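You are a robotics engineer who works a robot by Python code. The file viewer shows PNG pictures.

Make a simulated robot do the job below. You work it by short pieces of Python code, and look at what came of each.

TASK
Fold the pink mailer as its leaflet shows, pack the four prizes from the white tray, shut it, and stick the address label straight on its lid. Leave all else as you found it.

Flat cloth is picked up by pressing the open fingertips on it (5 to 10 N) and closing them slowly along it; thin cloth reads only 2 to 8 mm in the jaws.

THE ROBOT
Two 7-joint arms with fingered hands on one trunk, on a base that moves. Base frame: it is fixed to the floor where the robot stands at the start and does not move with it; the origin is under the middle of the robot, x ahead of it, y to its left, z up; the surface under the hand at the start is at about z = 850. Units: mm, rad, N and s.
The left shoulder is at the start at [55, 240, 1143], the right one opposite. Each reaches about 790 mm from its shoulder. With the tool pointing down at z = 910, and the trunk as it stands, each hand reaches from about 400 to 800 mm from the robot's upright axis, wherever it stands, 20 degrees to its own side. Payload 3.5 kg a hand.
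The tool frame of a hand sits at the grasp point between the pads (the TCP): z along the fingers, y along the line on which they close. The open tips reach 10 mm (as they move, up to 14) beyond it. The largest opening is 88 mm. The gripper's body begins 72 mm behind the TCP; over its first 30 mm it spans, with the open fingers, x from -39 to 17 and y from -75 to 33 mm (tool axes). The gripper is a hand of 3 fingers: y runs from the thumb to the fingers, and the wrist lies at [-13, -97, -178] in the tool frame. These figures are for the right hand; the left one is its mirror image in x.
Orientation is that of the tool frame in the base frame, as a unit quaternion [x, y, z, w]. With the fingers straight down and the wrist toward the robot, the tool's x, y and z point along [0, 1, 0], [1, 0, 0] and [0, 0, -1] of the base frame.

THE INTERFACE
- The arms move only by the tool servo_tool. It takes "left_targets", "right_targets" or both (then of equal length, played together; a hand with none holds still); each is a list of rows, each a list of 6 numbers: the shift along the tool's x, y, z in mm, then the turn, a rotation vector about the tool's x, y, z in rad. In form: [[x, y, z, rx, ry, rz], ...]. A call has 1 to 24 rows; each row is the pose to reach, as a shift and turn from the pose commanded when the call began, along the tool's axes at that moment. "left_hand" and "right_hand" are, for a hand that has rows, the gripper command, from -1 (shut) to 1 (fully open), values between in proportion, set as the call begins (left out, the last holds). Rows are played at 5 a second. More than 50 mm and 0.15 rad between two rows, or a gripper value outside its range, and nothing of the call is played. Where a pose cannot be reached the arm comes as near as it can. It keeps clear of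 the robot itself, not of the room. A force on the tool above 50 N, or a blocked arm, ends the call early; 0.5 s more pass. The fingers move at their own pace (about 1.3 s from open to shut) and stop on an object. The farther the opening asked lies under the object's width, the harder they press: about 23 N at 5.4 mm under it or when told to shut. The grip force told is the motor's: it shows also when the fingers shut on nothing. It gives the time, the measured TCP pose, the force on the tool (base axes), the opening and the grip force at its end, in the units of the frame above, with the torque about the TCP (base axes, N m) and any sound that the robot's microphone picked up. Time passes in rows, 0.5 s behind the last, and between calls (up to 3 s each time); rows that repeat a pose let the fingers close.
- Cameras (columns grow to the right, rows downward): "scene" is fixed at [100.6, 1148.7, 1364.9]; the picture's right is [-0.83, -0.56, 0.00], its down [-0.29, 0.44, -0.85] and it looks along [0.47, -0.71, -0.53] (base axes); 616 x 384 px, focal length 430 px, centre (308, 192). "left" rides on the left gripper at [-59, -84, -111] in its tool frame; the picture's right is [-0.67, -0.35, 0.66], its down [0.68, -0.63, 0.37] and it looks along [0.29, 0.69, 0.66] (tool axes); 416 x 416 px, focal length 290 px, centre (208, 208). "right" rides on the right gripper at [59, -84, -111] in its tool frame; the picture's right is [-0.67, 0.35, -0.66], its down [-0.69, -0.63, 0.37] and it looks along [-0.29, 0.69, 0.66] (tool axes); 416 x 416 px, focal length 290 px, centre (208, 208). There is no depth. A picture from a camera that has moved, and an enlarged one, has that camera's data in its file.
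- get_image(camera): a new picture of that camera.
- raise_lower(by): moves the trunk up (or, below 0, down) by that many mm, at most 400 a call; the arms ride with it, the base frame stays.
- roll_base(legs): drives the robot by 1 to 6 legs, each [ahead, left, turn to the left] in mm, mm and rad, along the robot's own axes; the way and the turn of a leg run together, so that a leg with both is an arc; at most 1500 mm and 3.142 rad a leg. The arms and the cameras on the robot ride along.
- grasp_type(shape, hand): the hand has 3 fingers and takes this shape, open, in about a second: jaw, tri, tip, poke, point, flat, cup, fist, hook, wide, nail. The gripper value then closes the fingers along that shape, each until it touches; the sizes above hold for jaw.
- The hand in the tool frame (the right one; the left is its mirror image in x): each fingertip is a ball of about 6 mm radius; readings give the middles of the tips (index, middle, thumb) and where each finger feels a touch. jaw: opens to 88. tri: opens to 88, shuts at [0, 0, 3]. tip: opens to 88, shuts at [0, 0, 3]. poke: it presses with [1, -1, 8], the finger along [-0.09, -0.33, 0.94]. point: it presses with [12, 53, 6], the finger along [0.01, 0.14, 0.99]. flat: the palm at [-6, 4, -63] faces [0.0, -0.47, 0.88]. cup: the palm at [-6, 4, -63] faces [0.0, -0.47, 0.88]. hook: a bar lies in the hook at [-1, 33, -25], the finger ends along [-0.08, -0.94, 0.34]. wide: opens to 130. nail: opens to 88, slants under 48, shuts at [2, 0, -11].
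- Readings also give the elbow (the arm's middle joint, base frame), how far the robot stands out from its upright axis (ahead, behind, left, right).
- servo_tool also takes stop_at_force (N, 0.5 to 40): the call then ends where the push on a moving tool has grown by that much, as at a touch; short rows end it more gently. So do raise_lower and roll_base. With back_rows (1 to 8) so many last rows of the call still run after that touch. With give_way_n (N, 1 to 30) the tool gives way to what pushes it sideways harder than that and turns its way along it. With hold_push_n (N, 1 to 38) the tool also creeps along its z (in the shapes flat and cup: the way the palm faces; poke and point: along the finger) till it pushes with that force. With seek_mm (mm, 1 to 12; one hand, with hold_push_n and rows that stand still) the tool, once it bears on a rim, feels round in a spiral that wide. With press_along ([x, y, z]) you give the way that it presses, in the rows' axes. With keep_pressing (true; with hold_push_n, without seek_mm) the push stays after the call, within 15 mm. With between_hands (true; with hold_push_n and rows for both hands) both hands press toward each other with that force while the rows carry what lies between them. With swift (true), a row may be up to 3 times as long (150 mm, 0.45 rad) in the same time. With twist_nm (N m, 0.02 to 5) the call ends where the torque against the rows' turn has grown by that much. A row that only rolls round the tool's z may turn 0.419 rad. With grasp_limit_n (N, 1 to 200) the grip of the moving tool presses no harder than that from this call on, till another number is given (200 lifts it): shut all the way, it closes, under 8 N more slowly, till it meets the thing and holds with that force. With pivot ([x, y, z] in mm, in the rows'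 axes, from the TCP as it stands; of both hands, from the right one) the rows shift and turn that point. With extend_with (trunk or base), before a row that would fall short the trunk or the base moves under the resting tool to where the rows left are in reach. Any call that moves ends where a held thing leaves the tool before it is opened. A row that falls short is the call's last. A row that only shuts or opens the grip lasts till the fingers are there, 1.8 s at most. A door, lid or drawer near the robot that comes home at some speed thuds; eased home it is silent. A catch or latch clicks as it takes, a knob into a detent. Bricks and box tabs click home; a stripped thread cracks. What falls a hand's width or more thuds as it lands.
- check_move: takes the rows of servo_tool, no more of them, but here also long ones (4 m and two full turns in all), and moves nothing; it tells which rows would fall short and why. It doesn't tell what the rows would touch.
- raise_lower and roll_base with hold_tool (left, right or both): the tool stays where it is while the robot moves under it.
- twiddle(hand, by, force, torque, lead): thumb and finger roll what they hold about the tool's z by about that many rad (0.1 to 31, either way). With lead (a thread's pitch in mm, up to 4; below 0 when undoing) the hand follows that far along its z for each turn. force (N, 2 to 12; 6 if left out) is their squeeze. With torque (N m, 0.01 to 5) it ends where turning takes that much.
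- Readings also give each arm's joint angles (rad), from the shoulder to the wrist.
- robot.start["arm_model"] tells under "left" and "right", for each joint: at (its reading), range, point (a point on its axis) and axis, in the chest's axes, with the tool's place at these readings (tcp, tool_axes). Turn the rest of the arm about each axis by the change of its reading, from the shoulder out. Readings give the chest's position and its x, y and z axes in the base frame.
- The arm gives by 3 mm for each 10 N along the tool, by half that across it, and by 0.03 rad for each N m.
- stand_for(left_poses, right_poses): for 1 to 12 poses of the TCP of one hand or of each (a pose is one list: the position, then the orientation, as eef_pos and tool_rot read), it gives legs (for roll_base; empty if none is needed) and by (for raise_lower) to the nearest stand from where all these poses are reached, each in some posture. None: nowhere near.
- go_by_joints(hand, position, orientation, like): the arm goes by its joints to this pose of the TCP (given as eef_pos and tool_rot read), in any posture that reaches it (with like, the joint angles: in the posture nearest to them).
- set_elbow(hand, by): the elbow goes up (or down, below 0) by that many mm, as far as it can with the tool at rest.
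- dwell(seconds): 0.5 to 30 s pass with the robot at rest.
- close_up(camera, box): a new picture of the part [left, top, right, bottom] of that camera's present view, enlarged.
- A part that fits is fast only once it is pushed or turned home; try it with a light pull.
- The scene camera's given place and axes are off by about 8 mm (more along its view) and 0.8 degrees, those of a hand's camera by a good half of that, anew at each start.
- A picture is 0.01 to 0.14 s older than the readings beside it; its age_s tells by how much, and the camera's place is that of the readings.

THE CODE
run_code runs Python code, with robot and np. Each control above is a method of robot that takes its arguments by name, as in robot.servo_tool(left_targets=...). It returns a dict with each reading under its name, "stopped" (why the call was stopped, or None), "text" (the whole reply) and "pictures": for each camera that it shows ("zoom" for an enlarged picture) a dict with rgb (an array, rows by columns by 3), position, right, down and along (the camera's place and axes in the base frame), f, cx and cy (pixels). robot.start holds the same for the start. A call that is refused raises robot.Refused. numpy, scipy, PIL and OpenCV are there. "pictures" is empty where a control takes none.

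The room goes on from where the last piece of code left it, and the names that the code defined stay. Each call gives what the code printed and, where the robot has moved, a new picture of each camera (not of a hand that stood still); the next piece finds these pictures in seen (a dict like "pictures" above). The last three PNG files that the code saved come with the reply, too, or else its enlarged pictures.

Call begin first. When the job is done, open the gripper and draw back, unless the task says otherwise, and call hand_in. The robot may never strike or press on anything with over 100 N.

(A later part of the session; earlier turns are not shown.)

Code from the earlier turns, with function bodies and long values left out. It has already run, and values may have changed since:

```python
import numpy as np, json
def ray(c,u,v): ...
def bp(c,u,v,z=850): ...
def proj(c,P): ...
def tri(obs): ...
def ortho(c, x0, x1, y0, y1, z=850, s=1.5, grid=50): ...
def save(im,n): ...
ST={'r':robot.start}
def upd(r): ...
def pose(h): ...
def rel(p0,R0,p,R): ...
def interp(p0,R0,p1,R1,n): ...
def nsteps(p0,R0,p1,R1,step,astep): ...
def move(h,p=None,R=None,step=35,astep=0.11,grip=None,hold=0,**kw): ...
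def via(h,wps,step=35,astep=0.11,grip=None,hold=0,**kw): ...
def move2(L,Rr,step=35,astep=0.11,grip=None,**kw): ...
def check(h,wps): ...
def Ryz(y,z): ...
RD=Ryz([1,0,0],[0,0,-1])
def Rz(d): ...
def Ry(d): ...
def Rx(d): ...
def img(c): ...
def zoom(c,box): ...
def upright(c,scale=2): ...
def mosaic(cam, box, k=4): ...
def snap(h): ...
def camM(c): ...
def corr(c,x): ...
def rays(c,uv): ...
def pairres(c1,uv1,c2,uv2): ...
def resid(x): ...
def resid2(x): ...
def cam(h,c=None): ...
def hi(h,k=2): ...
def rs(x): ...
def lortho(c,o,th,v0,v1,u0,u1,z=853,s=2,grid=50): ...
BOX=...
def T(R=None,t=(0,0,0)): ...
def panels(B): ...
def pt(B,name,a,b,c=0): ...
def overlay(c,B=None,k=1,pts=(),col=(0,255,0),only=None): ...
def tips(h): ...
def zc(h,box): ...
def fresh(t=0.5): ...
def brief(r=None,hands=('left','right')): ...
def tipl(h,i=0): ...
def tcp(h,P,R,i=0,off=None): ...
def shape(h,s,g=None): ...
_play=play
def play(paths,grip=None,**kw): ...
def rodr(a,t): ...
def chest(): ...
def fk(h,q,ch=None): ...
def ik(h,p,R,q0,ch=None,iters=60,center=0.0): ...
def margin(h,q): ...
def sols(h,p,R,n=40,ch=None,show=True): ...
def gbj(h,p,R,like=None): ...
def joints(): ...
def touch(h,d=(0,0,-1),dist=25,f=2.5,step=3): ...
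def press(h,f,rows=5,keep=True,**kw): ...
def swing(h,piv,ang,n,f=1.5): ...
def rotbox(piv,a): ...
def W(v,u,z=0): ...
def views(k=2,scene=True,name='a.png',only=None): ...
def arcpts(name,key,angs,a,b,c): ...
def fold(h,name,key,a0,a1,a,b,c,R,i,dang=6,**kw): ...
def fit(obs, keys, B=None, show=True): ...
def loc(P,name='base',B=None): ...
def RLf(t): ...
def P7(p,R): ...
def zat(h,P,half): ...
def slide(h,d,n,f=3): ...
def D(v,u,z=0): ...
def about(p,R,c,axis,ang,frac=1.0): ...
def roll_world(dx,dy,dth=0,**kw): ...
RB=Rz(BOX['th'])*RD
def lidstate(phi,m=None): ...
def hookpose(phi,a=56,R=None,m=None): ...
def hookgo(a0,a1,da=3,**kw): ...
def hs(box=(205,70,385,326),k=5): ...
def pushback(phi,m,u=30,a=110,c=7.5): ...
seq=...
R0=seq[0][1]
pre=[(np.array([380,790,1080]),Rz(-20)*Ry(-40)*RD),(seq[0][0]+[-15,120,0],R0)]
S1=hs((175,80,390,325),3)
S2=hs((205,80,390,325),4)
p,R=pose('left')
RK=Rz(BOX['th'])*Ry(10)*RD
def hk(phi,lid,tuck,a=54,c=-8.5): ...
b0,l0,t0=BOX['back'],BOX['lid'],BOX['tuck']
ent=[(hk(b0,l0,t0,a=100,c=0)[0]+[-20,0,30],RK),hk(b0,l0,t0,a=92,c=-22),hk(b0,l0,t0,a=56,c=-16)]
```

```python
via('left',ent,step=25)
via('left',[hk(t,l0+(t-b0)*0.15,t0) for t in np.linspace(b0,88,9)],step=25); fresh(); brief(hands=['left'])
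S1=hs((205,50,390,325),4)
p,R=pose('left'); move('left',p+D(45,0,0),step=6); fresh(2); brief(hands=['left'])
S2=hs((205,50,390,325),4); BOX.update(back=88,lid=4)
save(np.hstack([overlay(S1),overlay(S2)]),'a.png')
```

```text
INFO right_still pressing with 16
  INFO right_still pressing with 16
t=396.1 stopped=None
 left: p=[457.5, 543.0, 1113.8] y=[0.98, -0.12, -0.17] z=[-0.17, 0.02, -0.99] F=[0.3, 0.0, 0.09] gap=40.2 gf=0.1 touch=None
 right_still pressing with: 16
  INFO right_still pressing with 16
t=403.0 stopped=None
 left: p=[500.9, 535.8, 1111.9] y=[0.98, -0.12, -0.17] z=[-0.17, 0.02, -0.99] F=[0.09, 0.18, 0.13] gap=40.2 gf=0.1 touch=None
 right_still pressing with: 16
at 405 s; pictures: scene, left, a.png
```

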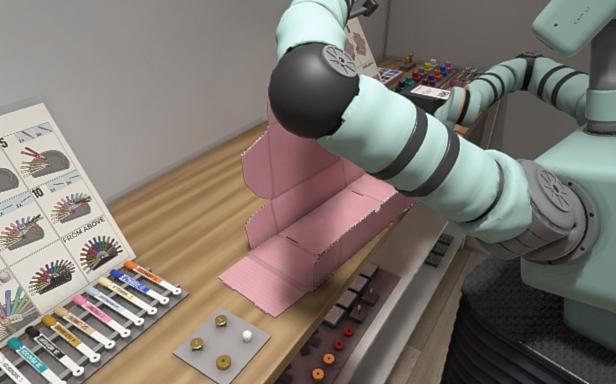

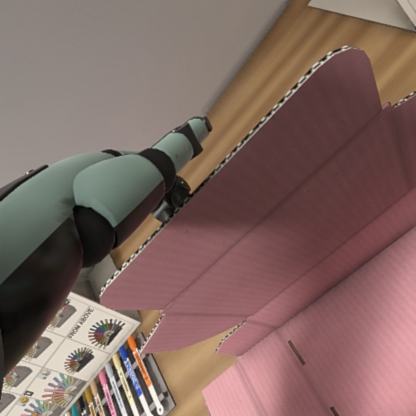

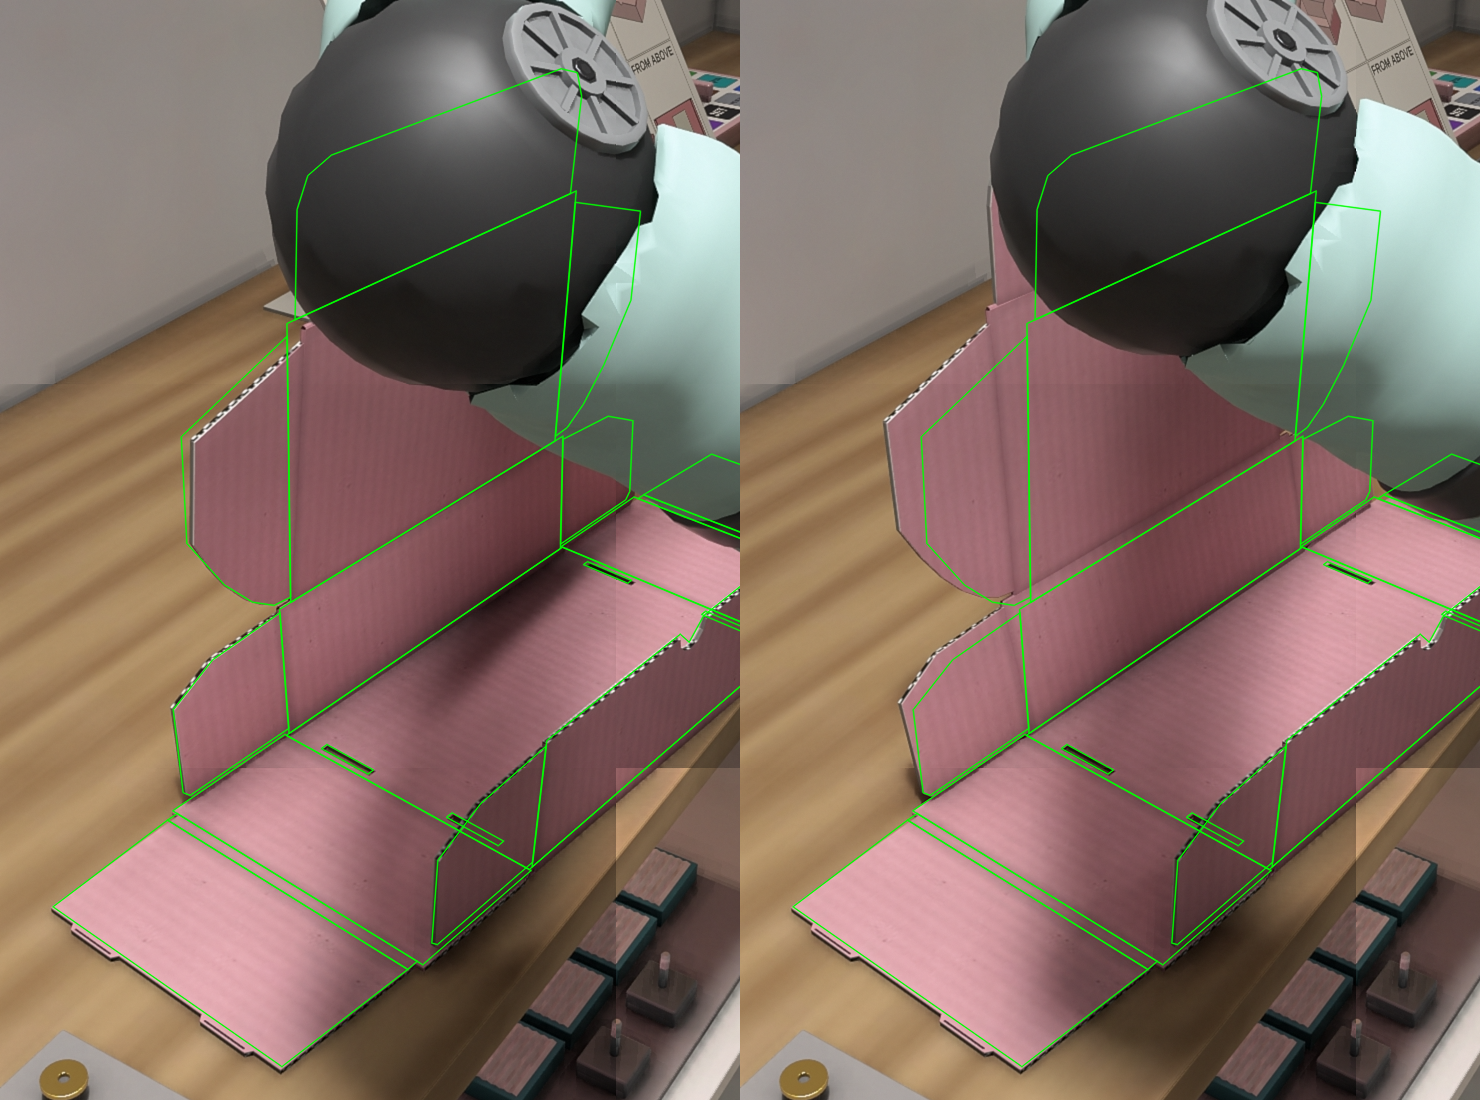

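```python
via('left',[hk(t,8.5,t0) for t in np.linspace(80,95,6)],step=15); fresh(); brief(hands=['left'])
p,R=pose('left'); move('left',p+D(80,0,5),step=8); fresh(2); brief(hands=['left'])
S2=hs((205,50,390,325),4); BOX.update(back=89,lid=5)
save(overlay(S2),'a.png')
```

```text
INFO right_still pressing with 16
t=409.1 stopped=None
 left: p=[423.4, 544.7, 1108.1] y=[0.98, -0.13, -0.18] z=[-0.18, 0.03, -0.98] F=[0.43, -0.04, 0.25] gap=40.2 gf=0.0 touch=None
 right_still pressing with: 16
  INFO right_still pressing with 16
t=414.0 stopped=None
 left: p=[501.8, 536.4, 1115.4] y=[0.98, -0.13, -0.18] z=[-0.18, 0.03, -0.98] F=[0.21, -0.26, 0.11] gap=40.2 gf=0.1 touch=None
 right_still pressing with: 16
at 416 s; pictures: scene, a.png
```

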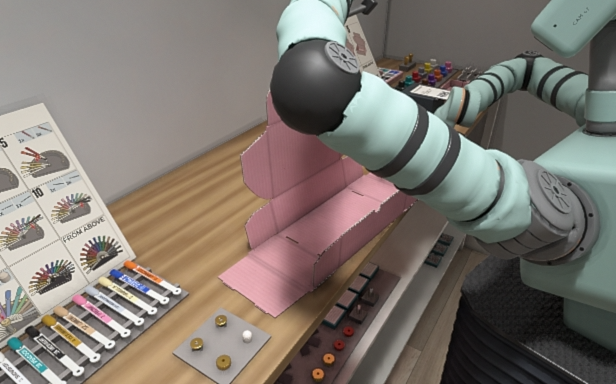

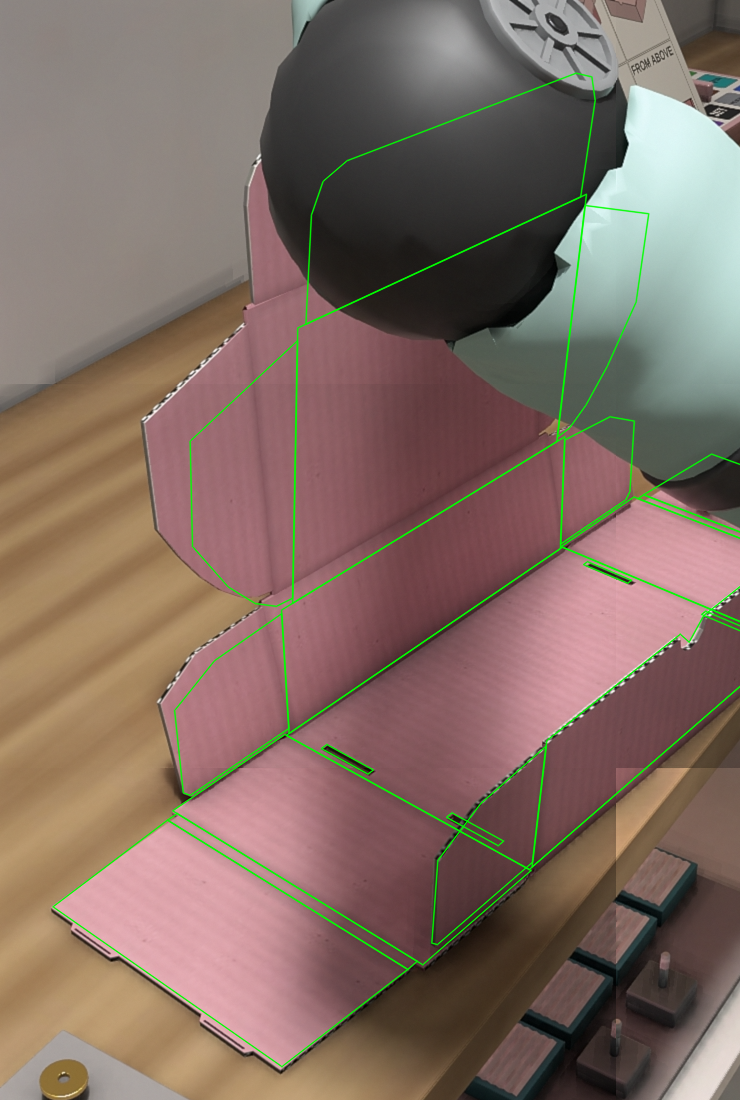

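```python
roll_world(-140,0,hold_tool='both')
RK=Rz(BOX['th'])*Ry(14)*RD
print(check('left',[hookpose(t) for t in (70,90,100,112)]))
via('left',[hookpose(80+20*m,m=m) for m in np.linspace(0,1,10)],step=25)
hookgo(100,112)
z1=zc('scene',[215,170,375,270]); save(overlay(z1,k=2),'c.png')
fresh(); via('left',[hookpose(112-30*(1-m),m=m) for m in np.linspace(1,0,12)[1:]]+[hookpose(76,m=0)],step=25); fresh(1.5)
BOX.update(back=92,lid=6,tuck=1)
S2=hs((205,50,390,325),4); save(overlay(S2),'a.png')
```

```text
roll None [-185.8, 449.9, -0.255]
every row is in reach
left fingertips at the last pose, as now bent (base frame): [[322.0, 545.0, 1048.0], [325.0, 560.0, 1042.0], [335.0, 507.0, 1065.0]]
  INFO right_still pressing with 16
  INFO right_still pressing with 16
112 F [0.36, 0.27, 0.44] [None, [6.7, 27.6, -3.7], None] hold [2.56, -1.09, 16.41]
  INFO right_still pressing with 16
at 438 s; pictures: scene, left, c.png, a.png
```

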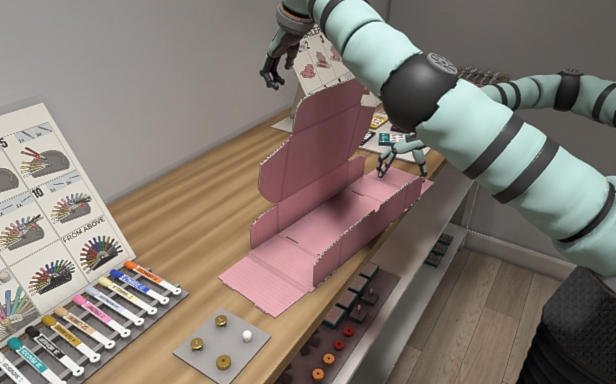

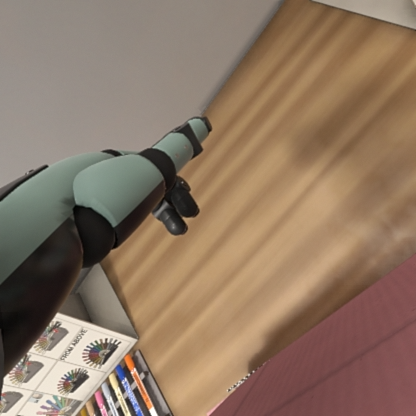

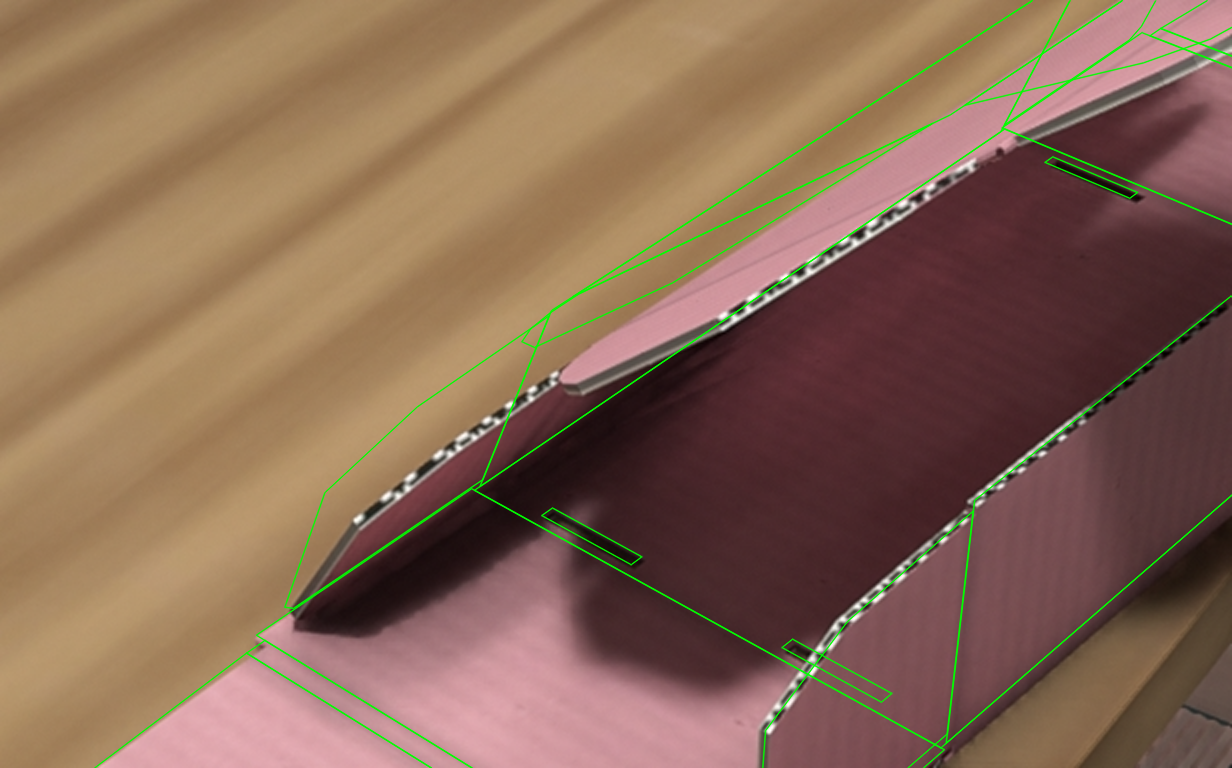

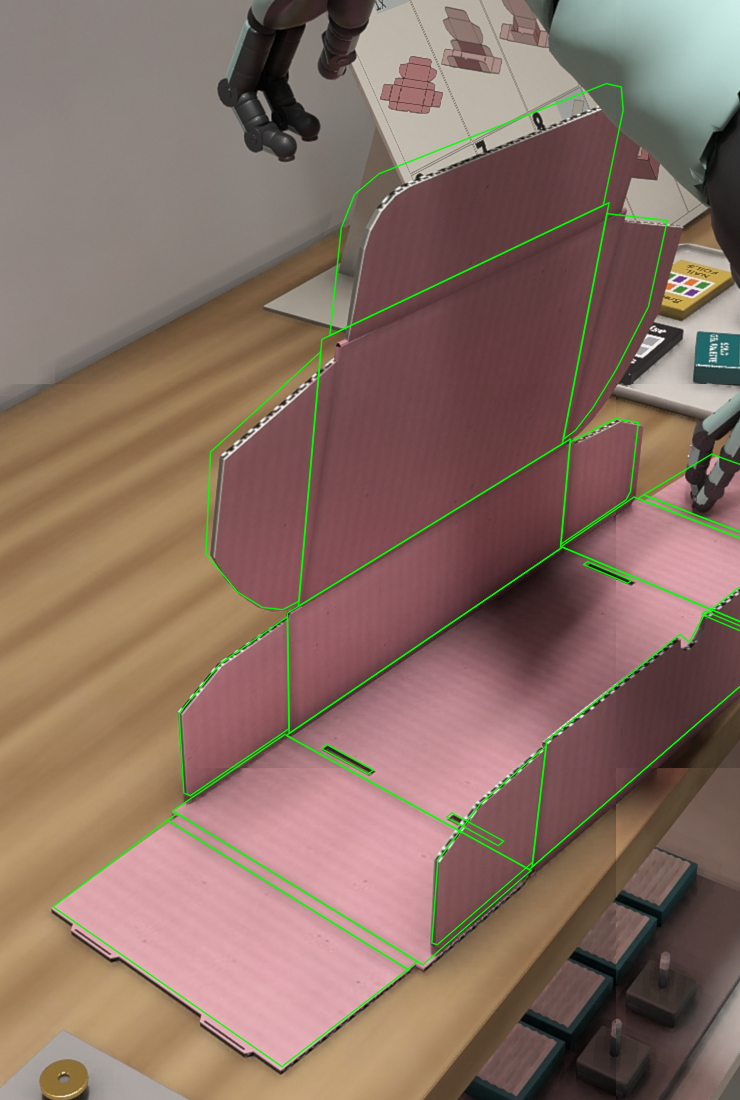

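```python
BOX.update(back=92,lid=10,tuck=1,front=87)
p,R=pose('left')
via('left',[(p+[0,0,50],R),(p+[-90,250,40],Rz(-30)*RD),([420,800,1080],Rz(-45)*Ry(-20)*RD)]); shape('left','poke')
x,y,hd=ST['r']['robot x, y, heading']
roll_world(-70-x,575-y,np.radians(-7)-hd,hold_tool='both'); brief(); joints()
def earpose(h,name,ang,yaw,tilt=45,a=57,zz=44,c=-7.5):
    B=dict(BOX);B[name]=ang; s={'eFL':1,'eFR':-1,'eBL':-1,'eBR':1}[name]
    R=Rz(BOX['th']+(yaw if h=='left' else -yaw))*Ry(-tilt)*RD
    return tcp(h,pt(B,name,a,s*zz,c),R),R
def yawF(t): return np.interp(t,[0,60,125],[-50,-70,-95])
def yawB(t): return np.interp(t,[0,60,125],[-95,-90,-75])
print(check('left',[earpose('left','eFL',t,yawF(t)) for t in (-15,0,45,90,125)]))
print(check('left',[earpose('left','eBL',t,yawB(t)) for t in (-15,0,45,90,125)]))
```

```text
INFO left hand out of reach, approached as far as the arm can row 2 (row 2: the arm is stretched; short by 7.0 mm and 0.0 rad)
  INFO right_still pressing with 16
  roll None [-75.3, 580.4, -0.118]
t=448.5 stopped=None
 left: p=[541.1, 525.3, 1149.1] y=[0.96, -0.11, -0.24] z=[-0.24, 0.03, -0.97] F=[-0.13, -0.28, -0.13] gap=0.0 gf=0.0 touch=None
 right: p=[388.9, 300.7, 861.9] y=[0.94, 0.34, 0.02] z=[0.02, 0.01, -1.0] F=[-2.53, -1.59, 15.37] gap=77.2 gf=0.1 touch=[None, [-9.1, 52.5, 10.3], [3.0, -50.9, 7.1]]
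 right_still pressing with: 16
left [2.398, 0.513, -1.456, 0.71, 2.428, -2.025, 1.395] elbow [305.7, 736.3, 1231.1]
right [1.379, 1.567, -1.159, 2.26, 1.414, -0.993, 1.037] elbow [101.6, 49.3, 1089.1]
left hand would fall short: row 1 (row 1: joint 4 at its end (1 is at the shoulder); short by 91.0 mm and 0.332 rad; another posture of the arm reaches the last pose; with extend_with the robot looks for a place from which the rows are in reach)
left fingertips at the last pose, as now bent (base frame): [[409.0, 615.0, 898.0], [426.0, 645.0, 926.0], [412.0, 643.0, 922.0]]
every row is in reach
left fingertips at the last pose, as now bent (base frame): [[456.0, 609.0, 893.0], [461.0, 643.0, 922.0], [449.0, 637.0, 917.0]]
at 449 s; pictures: scene, left
```

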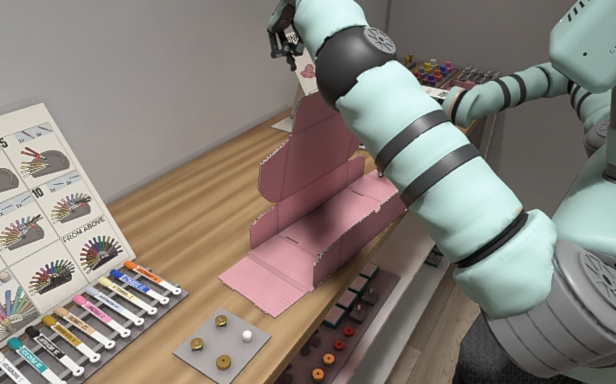

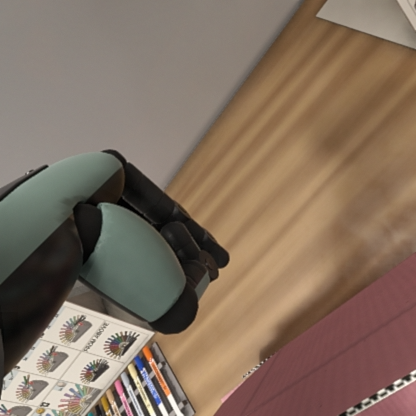

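```python
class Short(Exception): pass
def play(paths,grip=None,ok=False,**kw):
    r=_play(paths,grip,**kw); bad=False
    if r['stopped']: print('  STOP:',r['stopped'][:260]); bad=True
    known=set(robot.start.keys())
    for k in r:
        if k not in known and 'mean force' not in k and '_touch' not in k and 'joints allow' not in k and not k.startswith('stopped') and 'still pressing' not in k:
            print('  INFO',k,r[k]); bad=bad or 'reach' in k
    if bad and not ok: raise Short('move ended short')
    return r
fresh(); p,R=pose('left')
wp=[(p+[-10,120,10],Rz(-15)*RD),([470,800,1130],Rz(-45)*Ry(-15)*RD),([430,790,1000],Rz(-75)*Ry(-35)*RD)]
print(check('left',wp))
via('left',wp); fresh(); joints()
print(check('left',[earpose('left','eFL',t,yawF(t)) for t in (-15,0,45,90,125)]))
for t in (-15,45,125):
    print('F',t); sols('left',*earpose('left','eFL',t,yawF(t)))
    print('B',t); sols('left',*earpose('left','eBL',t,yawB(t)))
```

```text
every row is in reach
left fingertips at the last pose, as now bent (base frame): [[429.0, 790.0, 997.0], [432.0, 819.0, 1030.0], [420.0, 812.0, 1026.0]]
left [0.59, 0.977, 0.386, 1.923, 2.466, -1.639, -0.093] elbow [191.0, 1032.1, 898.2]
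right [1.384, 1.562, -1.159, 2.257, 1.419, -1.005, 1.038] elbow [105.6, 51.0, 1089.6]
every row is in reach
left fingertips at the last pose, as now bent (base frame): [[410.0, 613.0, 897.0], [426.0, 643.0, 926.0], [412.0, 641.0, 921.0]]
F -15
   [-0.6, 2.15, 0.25, 2.46, 1.53, 0.81, -0.51] margin 0.05 elbow [ 168.2 1051.9 1163.3]
   [-0.04, 1.41, -0.03, 2.5, -2.51, 0.08, -2.6] margin 0.01 elbow [  83.6 1104.   987.1]
   [-0.04, 1.28, 0.02, 2.5, 1.29, -0.21, -0.01] margin 0.01 elbow [  71.5 1097.1  952.3]
   [-0.04, 1.43, -0.04, 2.5, 0.36, -0.07, 0.9] margin 0.01 elbow [  85.7 1104.6  992.9]
   [-0.03, 1.49, -0.07, 2.5, -0.54, -0.08, 1.81] margin 0.01 elbow [  91.3 1105.7 1007.2]
   [0.01, 1.62, -0.16, 2.51, 1.85, 0.21, -0.68] margin 0.01 elbow [ 106.3 1104.6 1043.4]
   [0.08, 0.52, 0.27, 2.51, 1.68, -1.15, -0.14] margin 0.00 elbow [ 41.9 964.6 780.7]
   [0.12, 0.39, 0.32, 2.51, -2.16, 1.3, 2.29] margin 0.00 elbow [ 44.8 931.8 763.6]
   [-0.74, 2.08, 0.42, 2.45, -1.22, -0.72, 3.0] margin 0.00 elbow [ 158.3 1063.5 1148.1]
B -15
   [1.42, 1.01, -1.23, 0.99, -0.6, 1.63, 0.91] margin 0.96 elbow [ 323.4  948.  1011.7]
   [1.17, 0.82, -0.51, 0.98, -1.27, 1.79, 1.13] margin 0.94 elbow [313.3 929.8 942.2]
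   [1.79, 0.99, -2.05, 0.99, -2.12, -1.71, -1.54] margin 0.52 elbow [ 339.5  919.9 1079.6]
   [1.11, 0.5, 0.16, 0.97, 2.59, -2.23, -0.49] margin 0.27 elbow [312.5 866.5 894.3]
F 45
   [0.34, 0.81, 0.08, 2.16, 2.07, -1.03, -0.45] margin 0.36 elbow [ 133.4 1012.2  834.2]
   [0.37, 0.6, 0.19, 2.16, -1.84, 1.29, 2.1] margin 0.35 elbow [133.8 964.8 796.4]
   [0.55, 1.5, -0.52, 2.17, -0.22, 0.38, 1.34] margin 0.34 elbow [ 165.3 1085.6 1012.6]
   [0.9, 1.64, -0.97, 2.19, 0.38, 0.42, 0.77] margin 0.32 elbow [ 180.8 1080.1 1061.8]
   [1.2, 1.68, -1.33, 2.2, -2.32, -0.48, -2.36] margin 0.32 elbow [ 189.6 1073.8 1085.6]
   [1.36, 1.68, -1.51, 2.2, 0.65, 0.51, 0.46] margin 0.31 elbow [ 193.6 1070.3 1095.7]
   [-0.79, 2.36, 0.49, 2.07, 1.01, 0.92, 0.07] margin 0.20 elbow [ 218.3 1008.6 1172.9]
   [-0.79, 2.37, 0.48, 2.07, -1.64, -0.93, -2.59] margin 0.20 elbow [ 218.8 1007.5 1173.8]
B 45
   [0.92, 0.97, -0.45, 1.44, -1.09, 1.45, 1.37] margin 1.08 elbow [263.9 988.5 922.6]
   [1.26, 1.23, -1.13, 1.45, -0.47, 1.27, 1.05] margin 1.06 elbow [ 279.7 1008.4 1015.5]
   [1.77, 1.25, -1.92, 1.45, -2.36, -1.33, -1.74] margin 0.50 elbow [ 301.1  981.9 1096.6]
   [0.85, 0.54, 0.12, 1.43, 2.54, -1.95, -0.45] margin 0.32 elbow [260.2 904.5 844.1]
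   [0.98, 0.17, 0.59, 1.44, 2.6, -2.7, 0.11] margin 0.16 elbow [272.  801.1 832. ]
F 125
   [0.76, 0.69, -0.19, 1.76, -1.5, 1.49, 1.69] margin 0.76 elbow [240.2 943.9 848.1]
   [1.3, 1.26, -1.2, 1.78, -0.35, 0.96, 1.14] margin 0.73 elbow [ 278.8 1010.6 1024.4]
   [1.84, 1.25, -1.95, 1.78, -2.4, -1.04, -1.94] margin 0.46 elbow [ 299.9  979.3 1112.3]
   [0.74, 0.5, -0.01, 1.75, 2.42, -1.73, -0.41] margin 0.44 elbow [233.5 899.9 818. ]
B 125
   [0.69, 0.36, 0.1, 1.84, 2.0, -1.55, -0.34] margin 0.67 elbow [213.8 871.7 794.3]
   [0.75, 0.89, -0.36, 1.85, -1.35, 0.89, 1.97] margin 0.66 elbow [234.1 986.6 879.9]
   [1.03, 1.2, -0.86, 1.86, -0.57, 0.55, 1.57] margin 0.65 elbow [ 257.3 1021.4  977.9]
   [1.71, 1.32, -1.78, 1.88, -2.27, -0.63, -2.23] margin 0.59 elbow [ 286.9  999.6 1093.8]
   [1.02, -0.32, 0.84, 1.86, 2.8, 2.84, 0.81] margin 0.02 elbow [221.1 669.9 829.3]
at 458 s; pictures: scene, left
```

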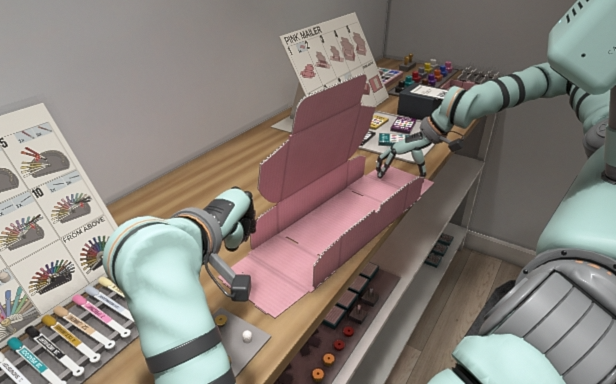

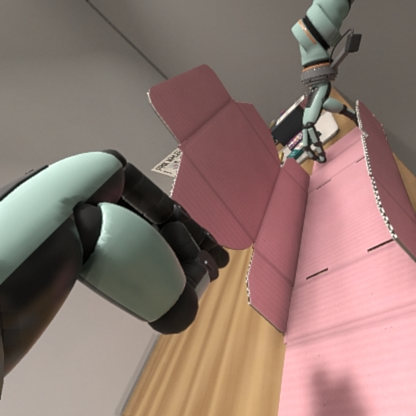

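```python
r=upd(robot.raise_lower(by=90,hold_tool='both')); print(r['stopped']); joints()
r=upd(robot.set_elbow(hand='left',by=150)); print(r['stopped']); fresh(); joints(); brief(); print(ST['r']['chest position'])
def yawF(t): return np.interp(t,[0,60,125],[-55,-70,-90])
def yawB(t): return np.interp(t,[0,60,125],[-85,-80,-70])
print(check('left',[earpose('left','eFL',t,yawF(t),30) for t in (-15,0,45,90,125)]))
print(check('left',[earpose('left','eBL',t,yawB(t),30) for t in (-15,0,45,90,125)]))
```

```text
None
left [0.449, 0.735, 0.274, 1.759, 2.32, -1.705, -0.33] elbow [150.3, 994.0, 942.6]
right [1.124, 1.306, -1.279, 2.011, 1.11, -0.833, 1.005] elbow [101.1, 71.5, 1130.1]
None
left [0.476, 1.381, -0.344, 1.759, 2.808, -0.995, -1.004] elbow [132.6, 1085.5, 1093.5]
right [1.122, 1.306, -1.281, 2.011, 1.107, -0.834, 1.009] elbow [102.1, 67.9, 1130.2]
t=463.8 stopped=None
 left: p=[430.7, 792.3, 1001.3] y=[0.21, -0.79, 0.58] z=[0.15, -0.56, -0.82] F=[-0.37, 0.13, 0.12] gap=0.0 gf=0.1 touch=None
 right: p=[389.5, 303.2, 861.5] y=[0.94, 0.34, 0.02] z=[0.02, 0.01, -1.0] F=[-1.5, -2.72, 15.69] gap=76.8 gf=0.0 touch=[None, [-8.7, 53.0, 8.9], [4.5, -51.0, 6.5]]
 right_still pressing with: 16
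[-65.9, 581.5, 1148.6]
every row is in reach
left fingertips at the last pose, as now bent (base frame): [[409.0, 613.0, 897.0], [422.0, 636.0, 933.0], [408.0, 634.0, 928.0]]
every row is in reach
left fingertips at the last pose, as now bent (base frame): [[455.0, 607.0, 893.0], [460.0, 633.0, 929.0], [448.0, 627.0, 924.0]]
at 464 s; pictures: scene
```

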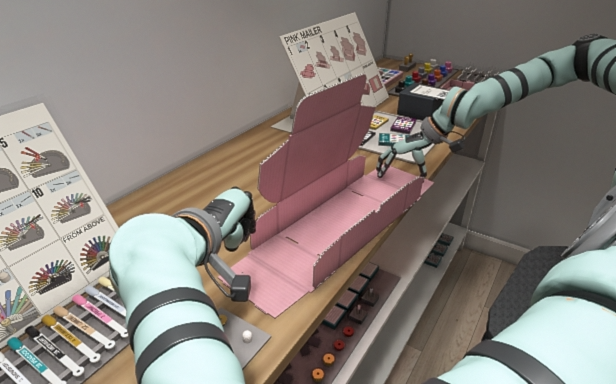

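```python
Rs=Rz(-75)*Ry(-30)*RD
move('left',[370,830,1070],Rs)
gbj('left',[370,830,1060],Rs,[1.0,1.4,-1.0,1.7,-0.5,0.9,1.3]); fresh(); joints()
p0,R0=earpose('left','eFL',-18,yawF(0),30)
print(check('left',[(p0+[0,20,80],R0),(p0,R0)]+[earpose('left','eFL',t,yawF(t),30) for t in (0,45,90,125)]))
via('left',[(p0+[0,20,80],R0),(p0,R0)]); fresh(); joints()
views()
```

```text
left [0.682, 1.96, -0.752, 1.97, -0.232, 0.962, 1.244] elbow [76.5, 1088.3, 1250.7]
right [1.148, 1.311, -1.306, 2.011, 1.114, -0.827, 1.012] elbow [102.0, 69.8, 1131.2]
every row is in reach
left fingertips at the last pose, as now bent (base frame): [[410.0, 614.0, 898.0], [423.0, 636.0, 934.0], [410.0, 635.0, 929.0]]
left [0.695, 1.513, -1.077, 2.285, -0.358, -0.072, 1.592] elbow [142.2, 1085.2, 1128.8]
right [1.147, 1.311, -1.304, 2.014, 1.108, -0.826, 1.014] elbow [101.4, 68.8, 1132.8]
at 477 s; pictures: scene, left, a.png, b.png
```

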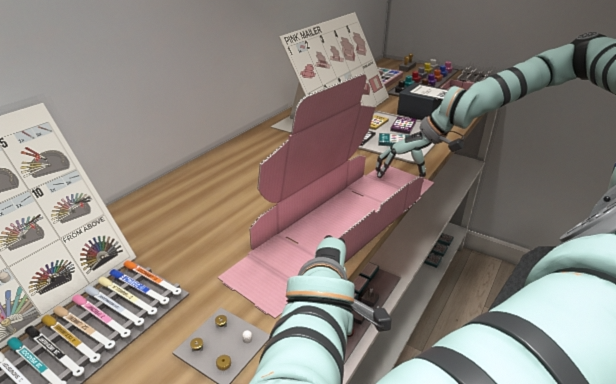

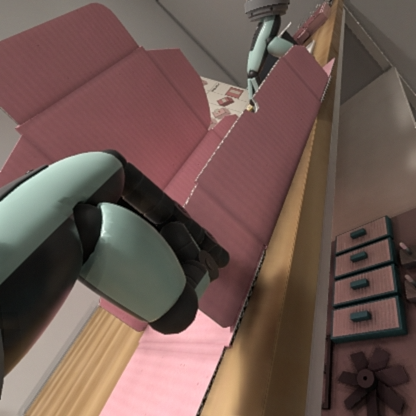

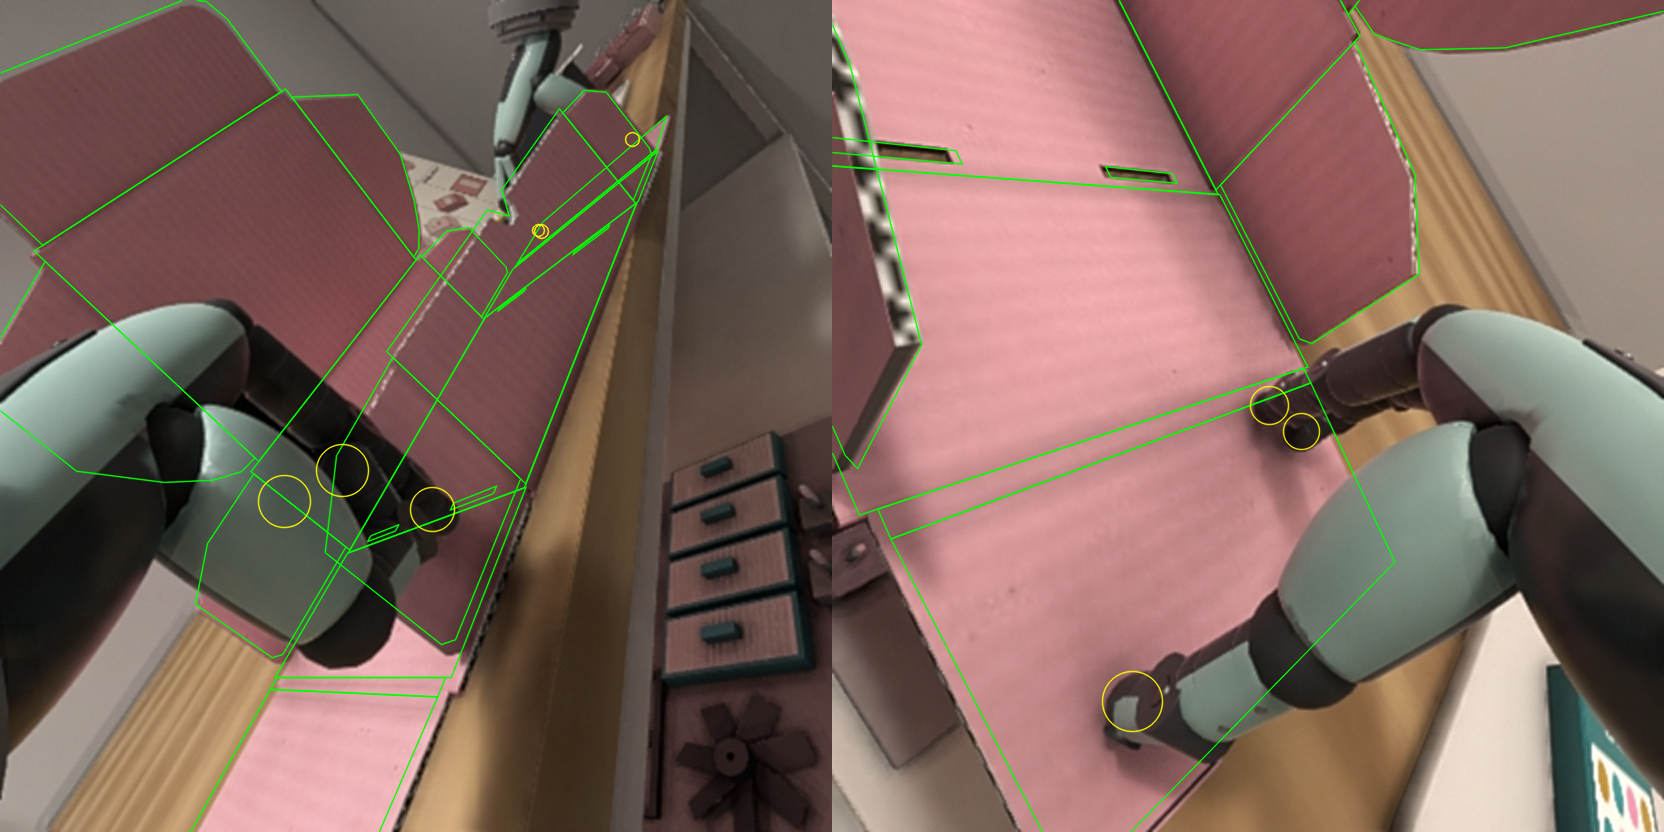

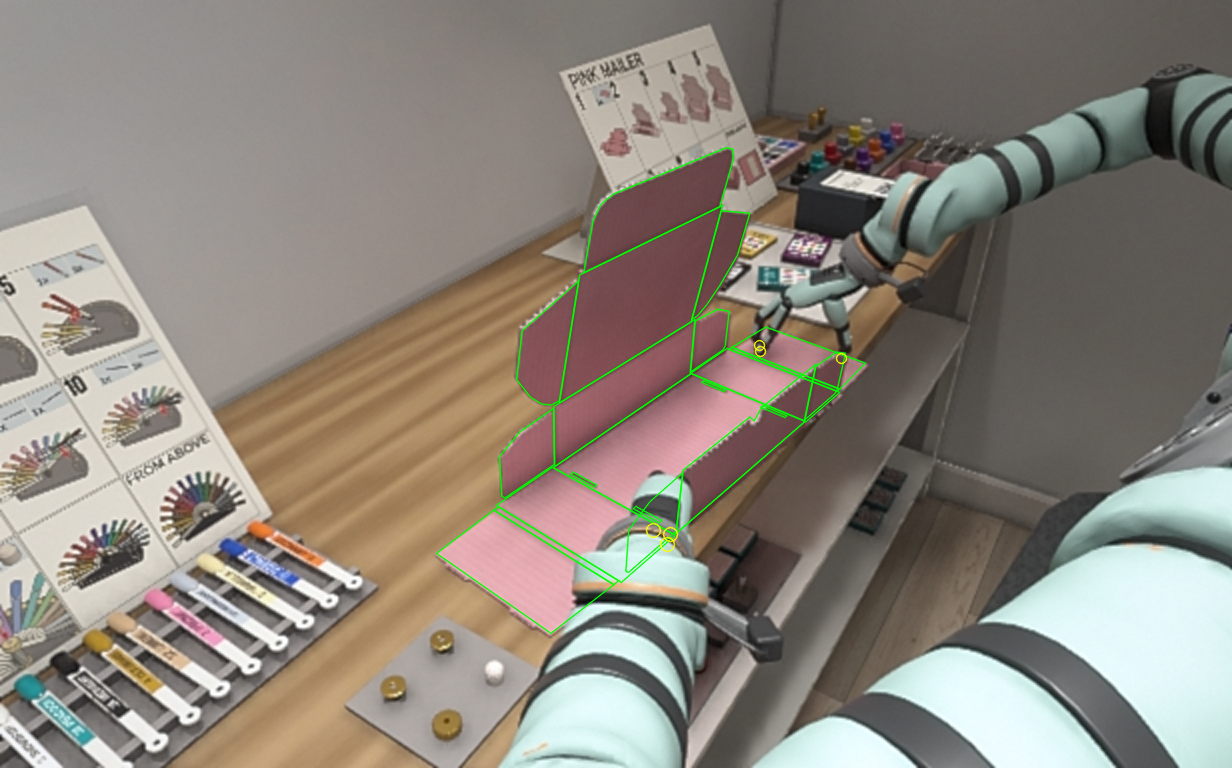

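```python
def eargo(h,name,yf,a0,a1,tilt=30,da=7,**kw):
    fresh(); n=int(np.ceil(abs(a1-a0)/da))
    r=via(h,[earpose(h,name,t,yf(t),tilt,**kw) for t in np.linspace(a0,a1,n+1)[1:]],step=25); r=fresh()
    print(name,a1,'F',r[h+'_mean force'],r.get(h+'_touch')); BOX[name]=a1
eargo('left','eFL',yawF,-18,45); eargo('left','eFL',yawF,45,90); eargo('left','eFL',yawF,90,122); joints()
c1=overlay(cam('left'),k=2,pts=tips('left'))
eargo('left','eFL',yawF,122,65); BOX['eFL']=88
p,R=pose('left'); move('left',p+D(0,60,70)); fresh()
save(np.hstack([c1,overlay(cam('left'),k=2,pts=tips('left'))]),'a.png')
S2=hs((205,160,390,325),4); save(overlay(S2),'b.png')
```

```text
eFL 45 F [-1.1, 0.58, -0.42] [[3.1, 0.7, 6.9], None, None]
eFL 90 F [0.09, 0.73, 0.21] [[-4.8, 5.5, 3.2], None, None]
eFL 122 F [0.83, 0.55, 0.42] [[-4.0, 8.6, 4.5], None, None]
left [1.159, 1.072, -1.272, 1.63, -0.67, 0.808, 1.372] elbow [257.9, 986.1, 1093.1]
right [1.143, 1.312, -1.302, 2.018, 1.101, -0.833, 1.028] elbow [101.9, 68.6, 1132.3]
eFL 65 F [-0.35, -0.01, 0.25] None
at 498 s; pictures: scene, left, a.png, b.png
```

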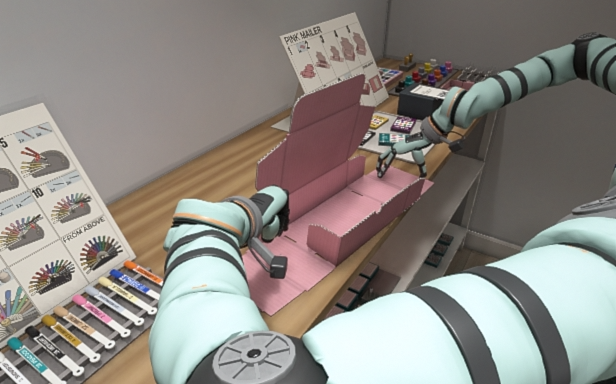

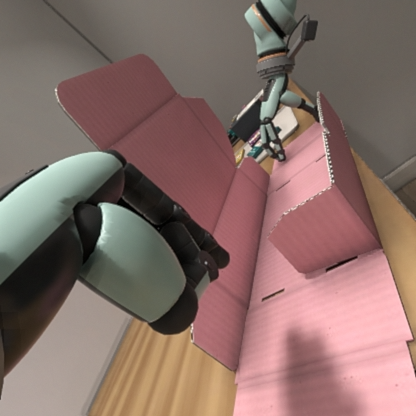

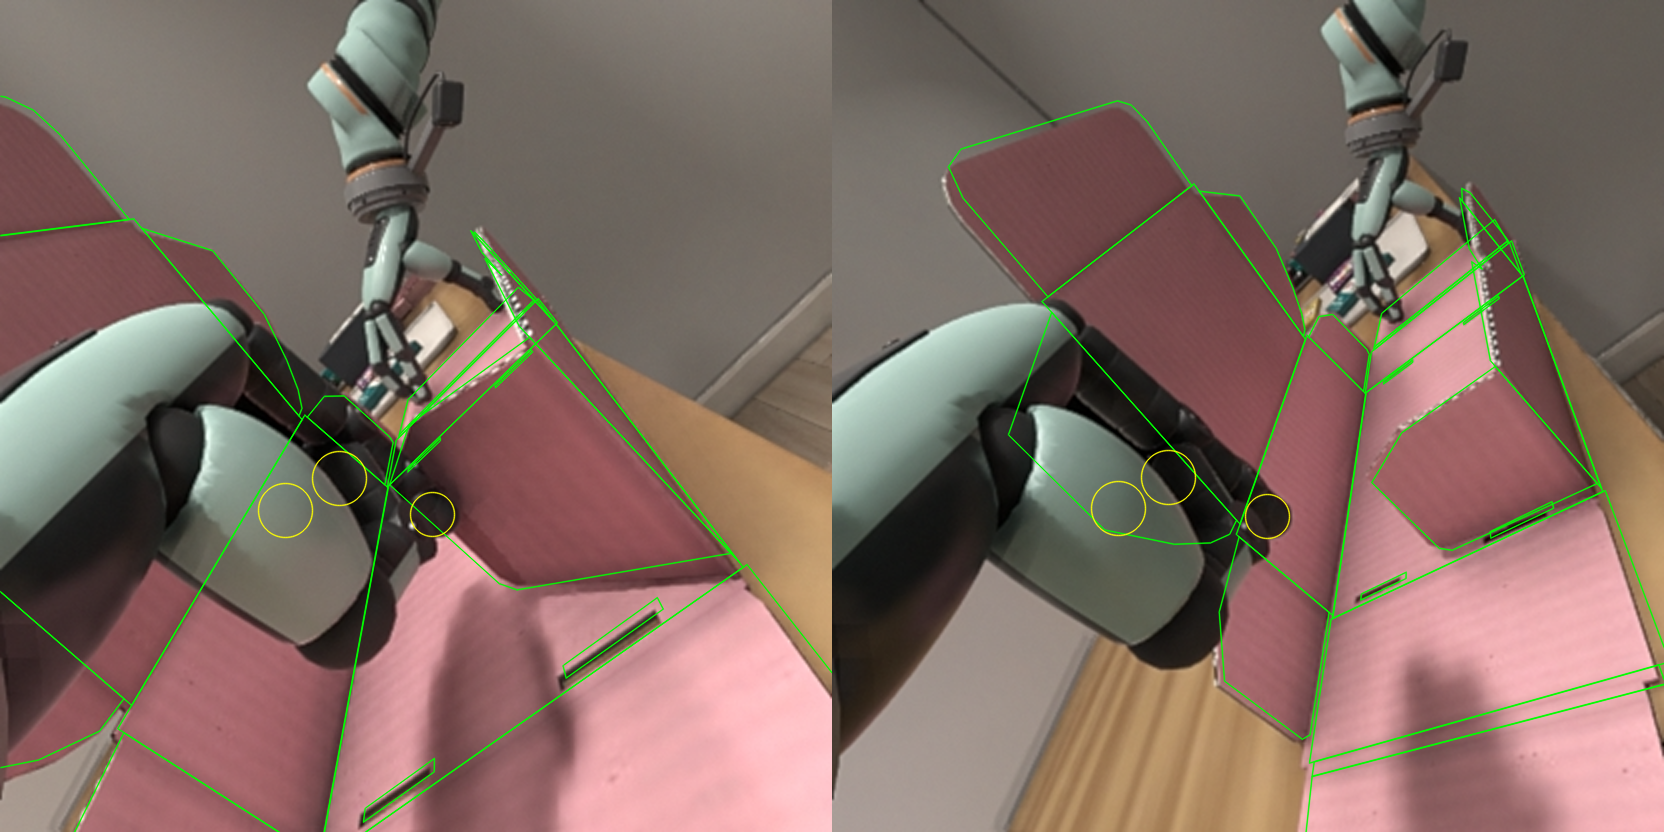

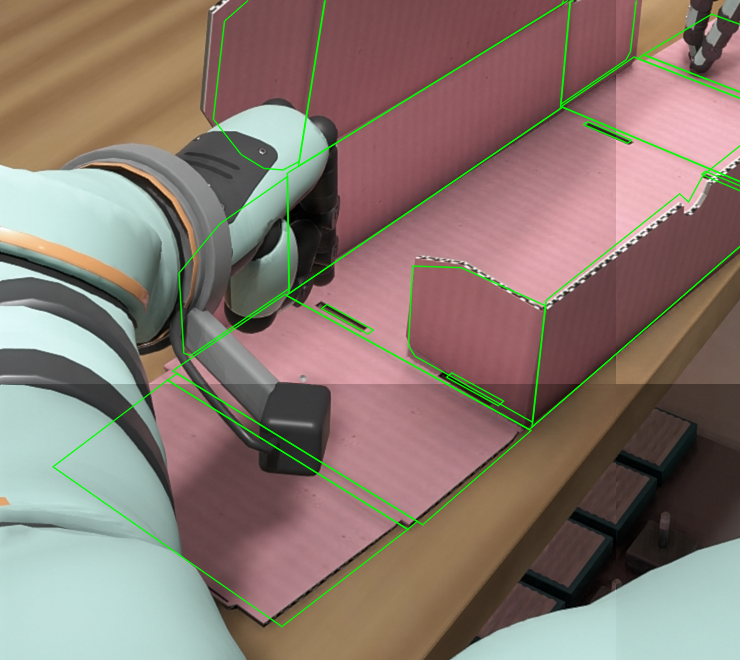

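```python
cl=cam('left')
fit([(S2,1,'iL',(70.5,68),(266,623)),(S2,1,'base',(39,109),(340,313)),(S2,1,'base',(39,-109),(606,131)),(S2,1,'front',(73,-112.5),(547,306)),(S2,1,'front',(73,-10),(683,205)),(S2,1,'eFL',(70,54),(415,258)),(cl,2,'base',(39,109),(1380-832,590)),(cl,2,'eBL',(70,-54),(1215-832,683))],['x','y','th','front','eFL'])
p0,R0=earpose('left','eBL',-20,yawB(0),30)
wp=[(W(30,260,90),R0),(p0+D(0,50,15),R0),(p0,R0)]
print(check('left',wp+[earpose('left','eBL',t,yawB(t),30) for t in (0,45,90,122)]))
via('left',wp); fresh(); joints()
views()
```

```text
{'x': np.float64(425.9), 'y': np.float64(525.3), 'th': np.float64(-8.0), 'front': np.float64(81.8), 'eFL': np.float64(88.7)} res [-0.2 -0.6  0.2  1.5  0.2  0.8  0.1  0.3  0.6 -1.9 -0.3 -0.4 -1.4  0.1  1.   0.6]
every row is in reach
left fingertips at the last pose, as now bent (base frame): [[461.0, 610.0, 896.0], [466.0, 635.0, 931.0], [454.0, 630.0, 927.0]]
left [1.281, 0.784, -1.227, 0.756, -0.812, 1.435, 1.018] elbow [299.4, 905.8, 1085.0]
right [1.14, 1.314, -1.299, 2.021, 1.093, -0.829, 1.03] elbow [102.4, 69.4, 1132.7]
at 505 s; pictures: scene, left, a.png, b.png
```

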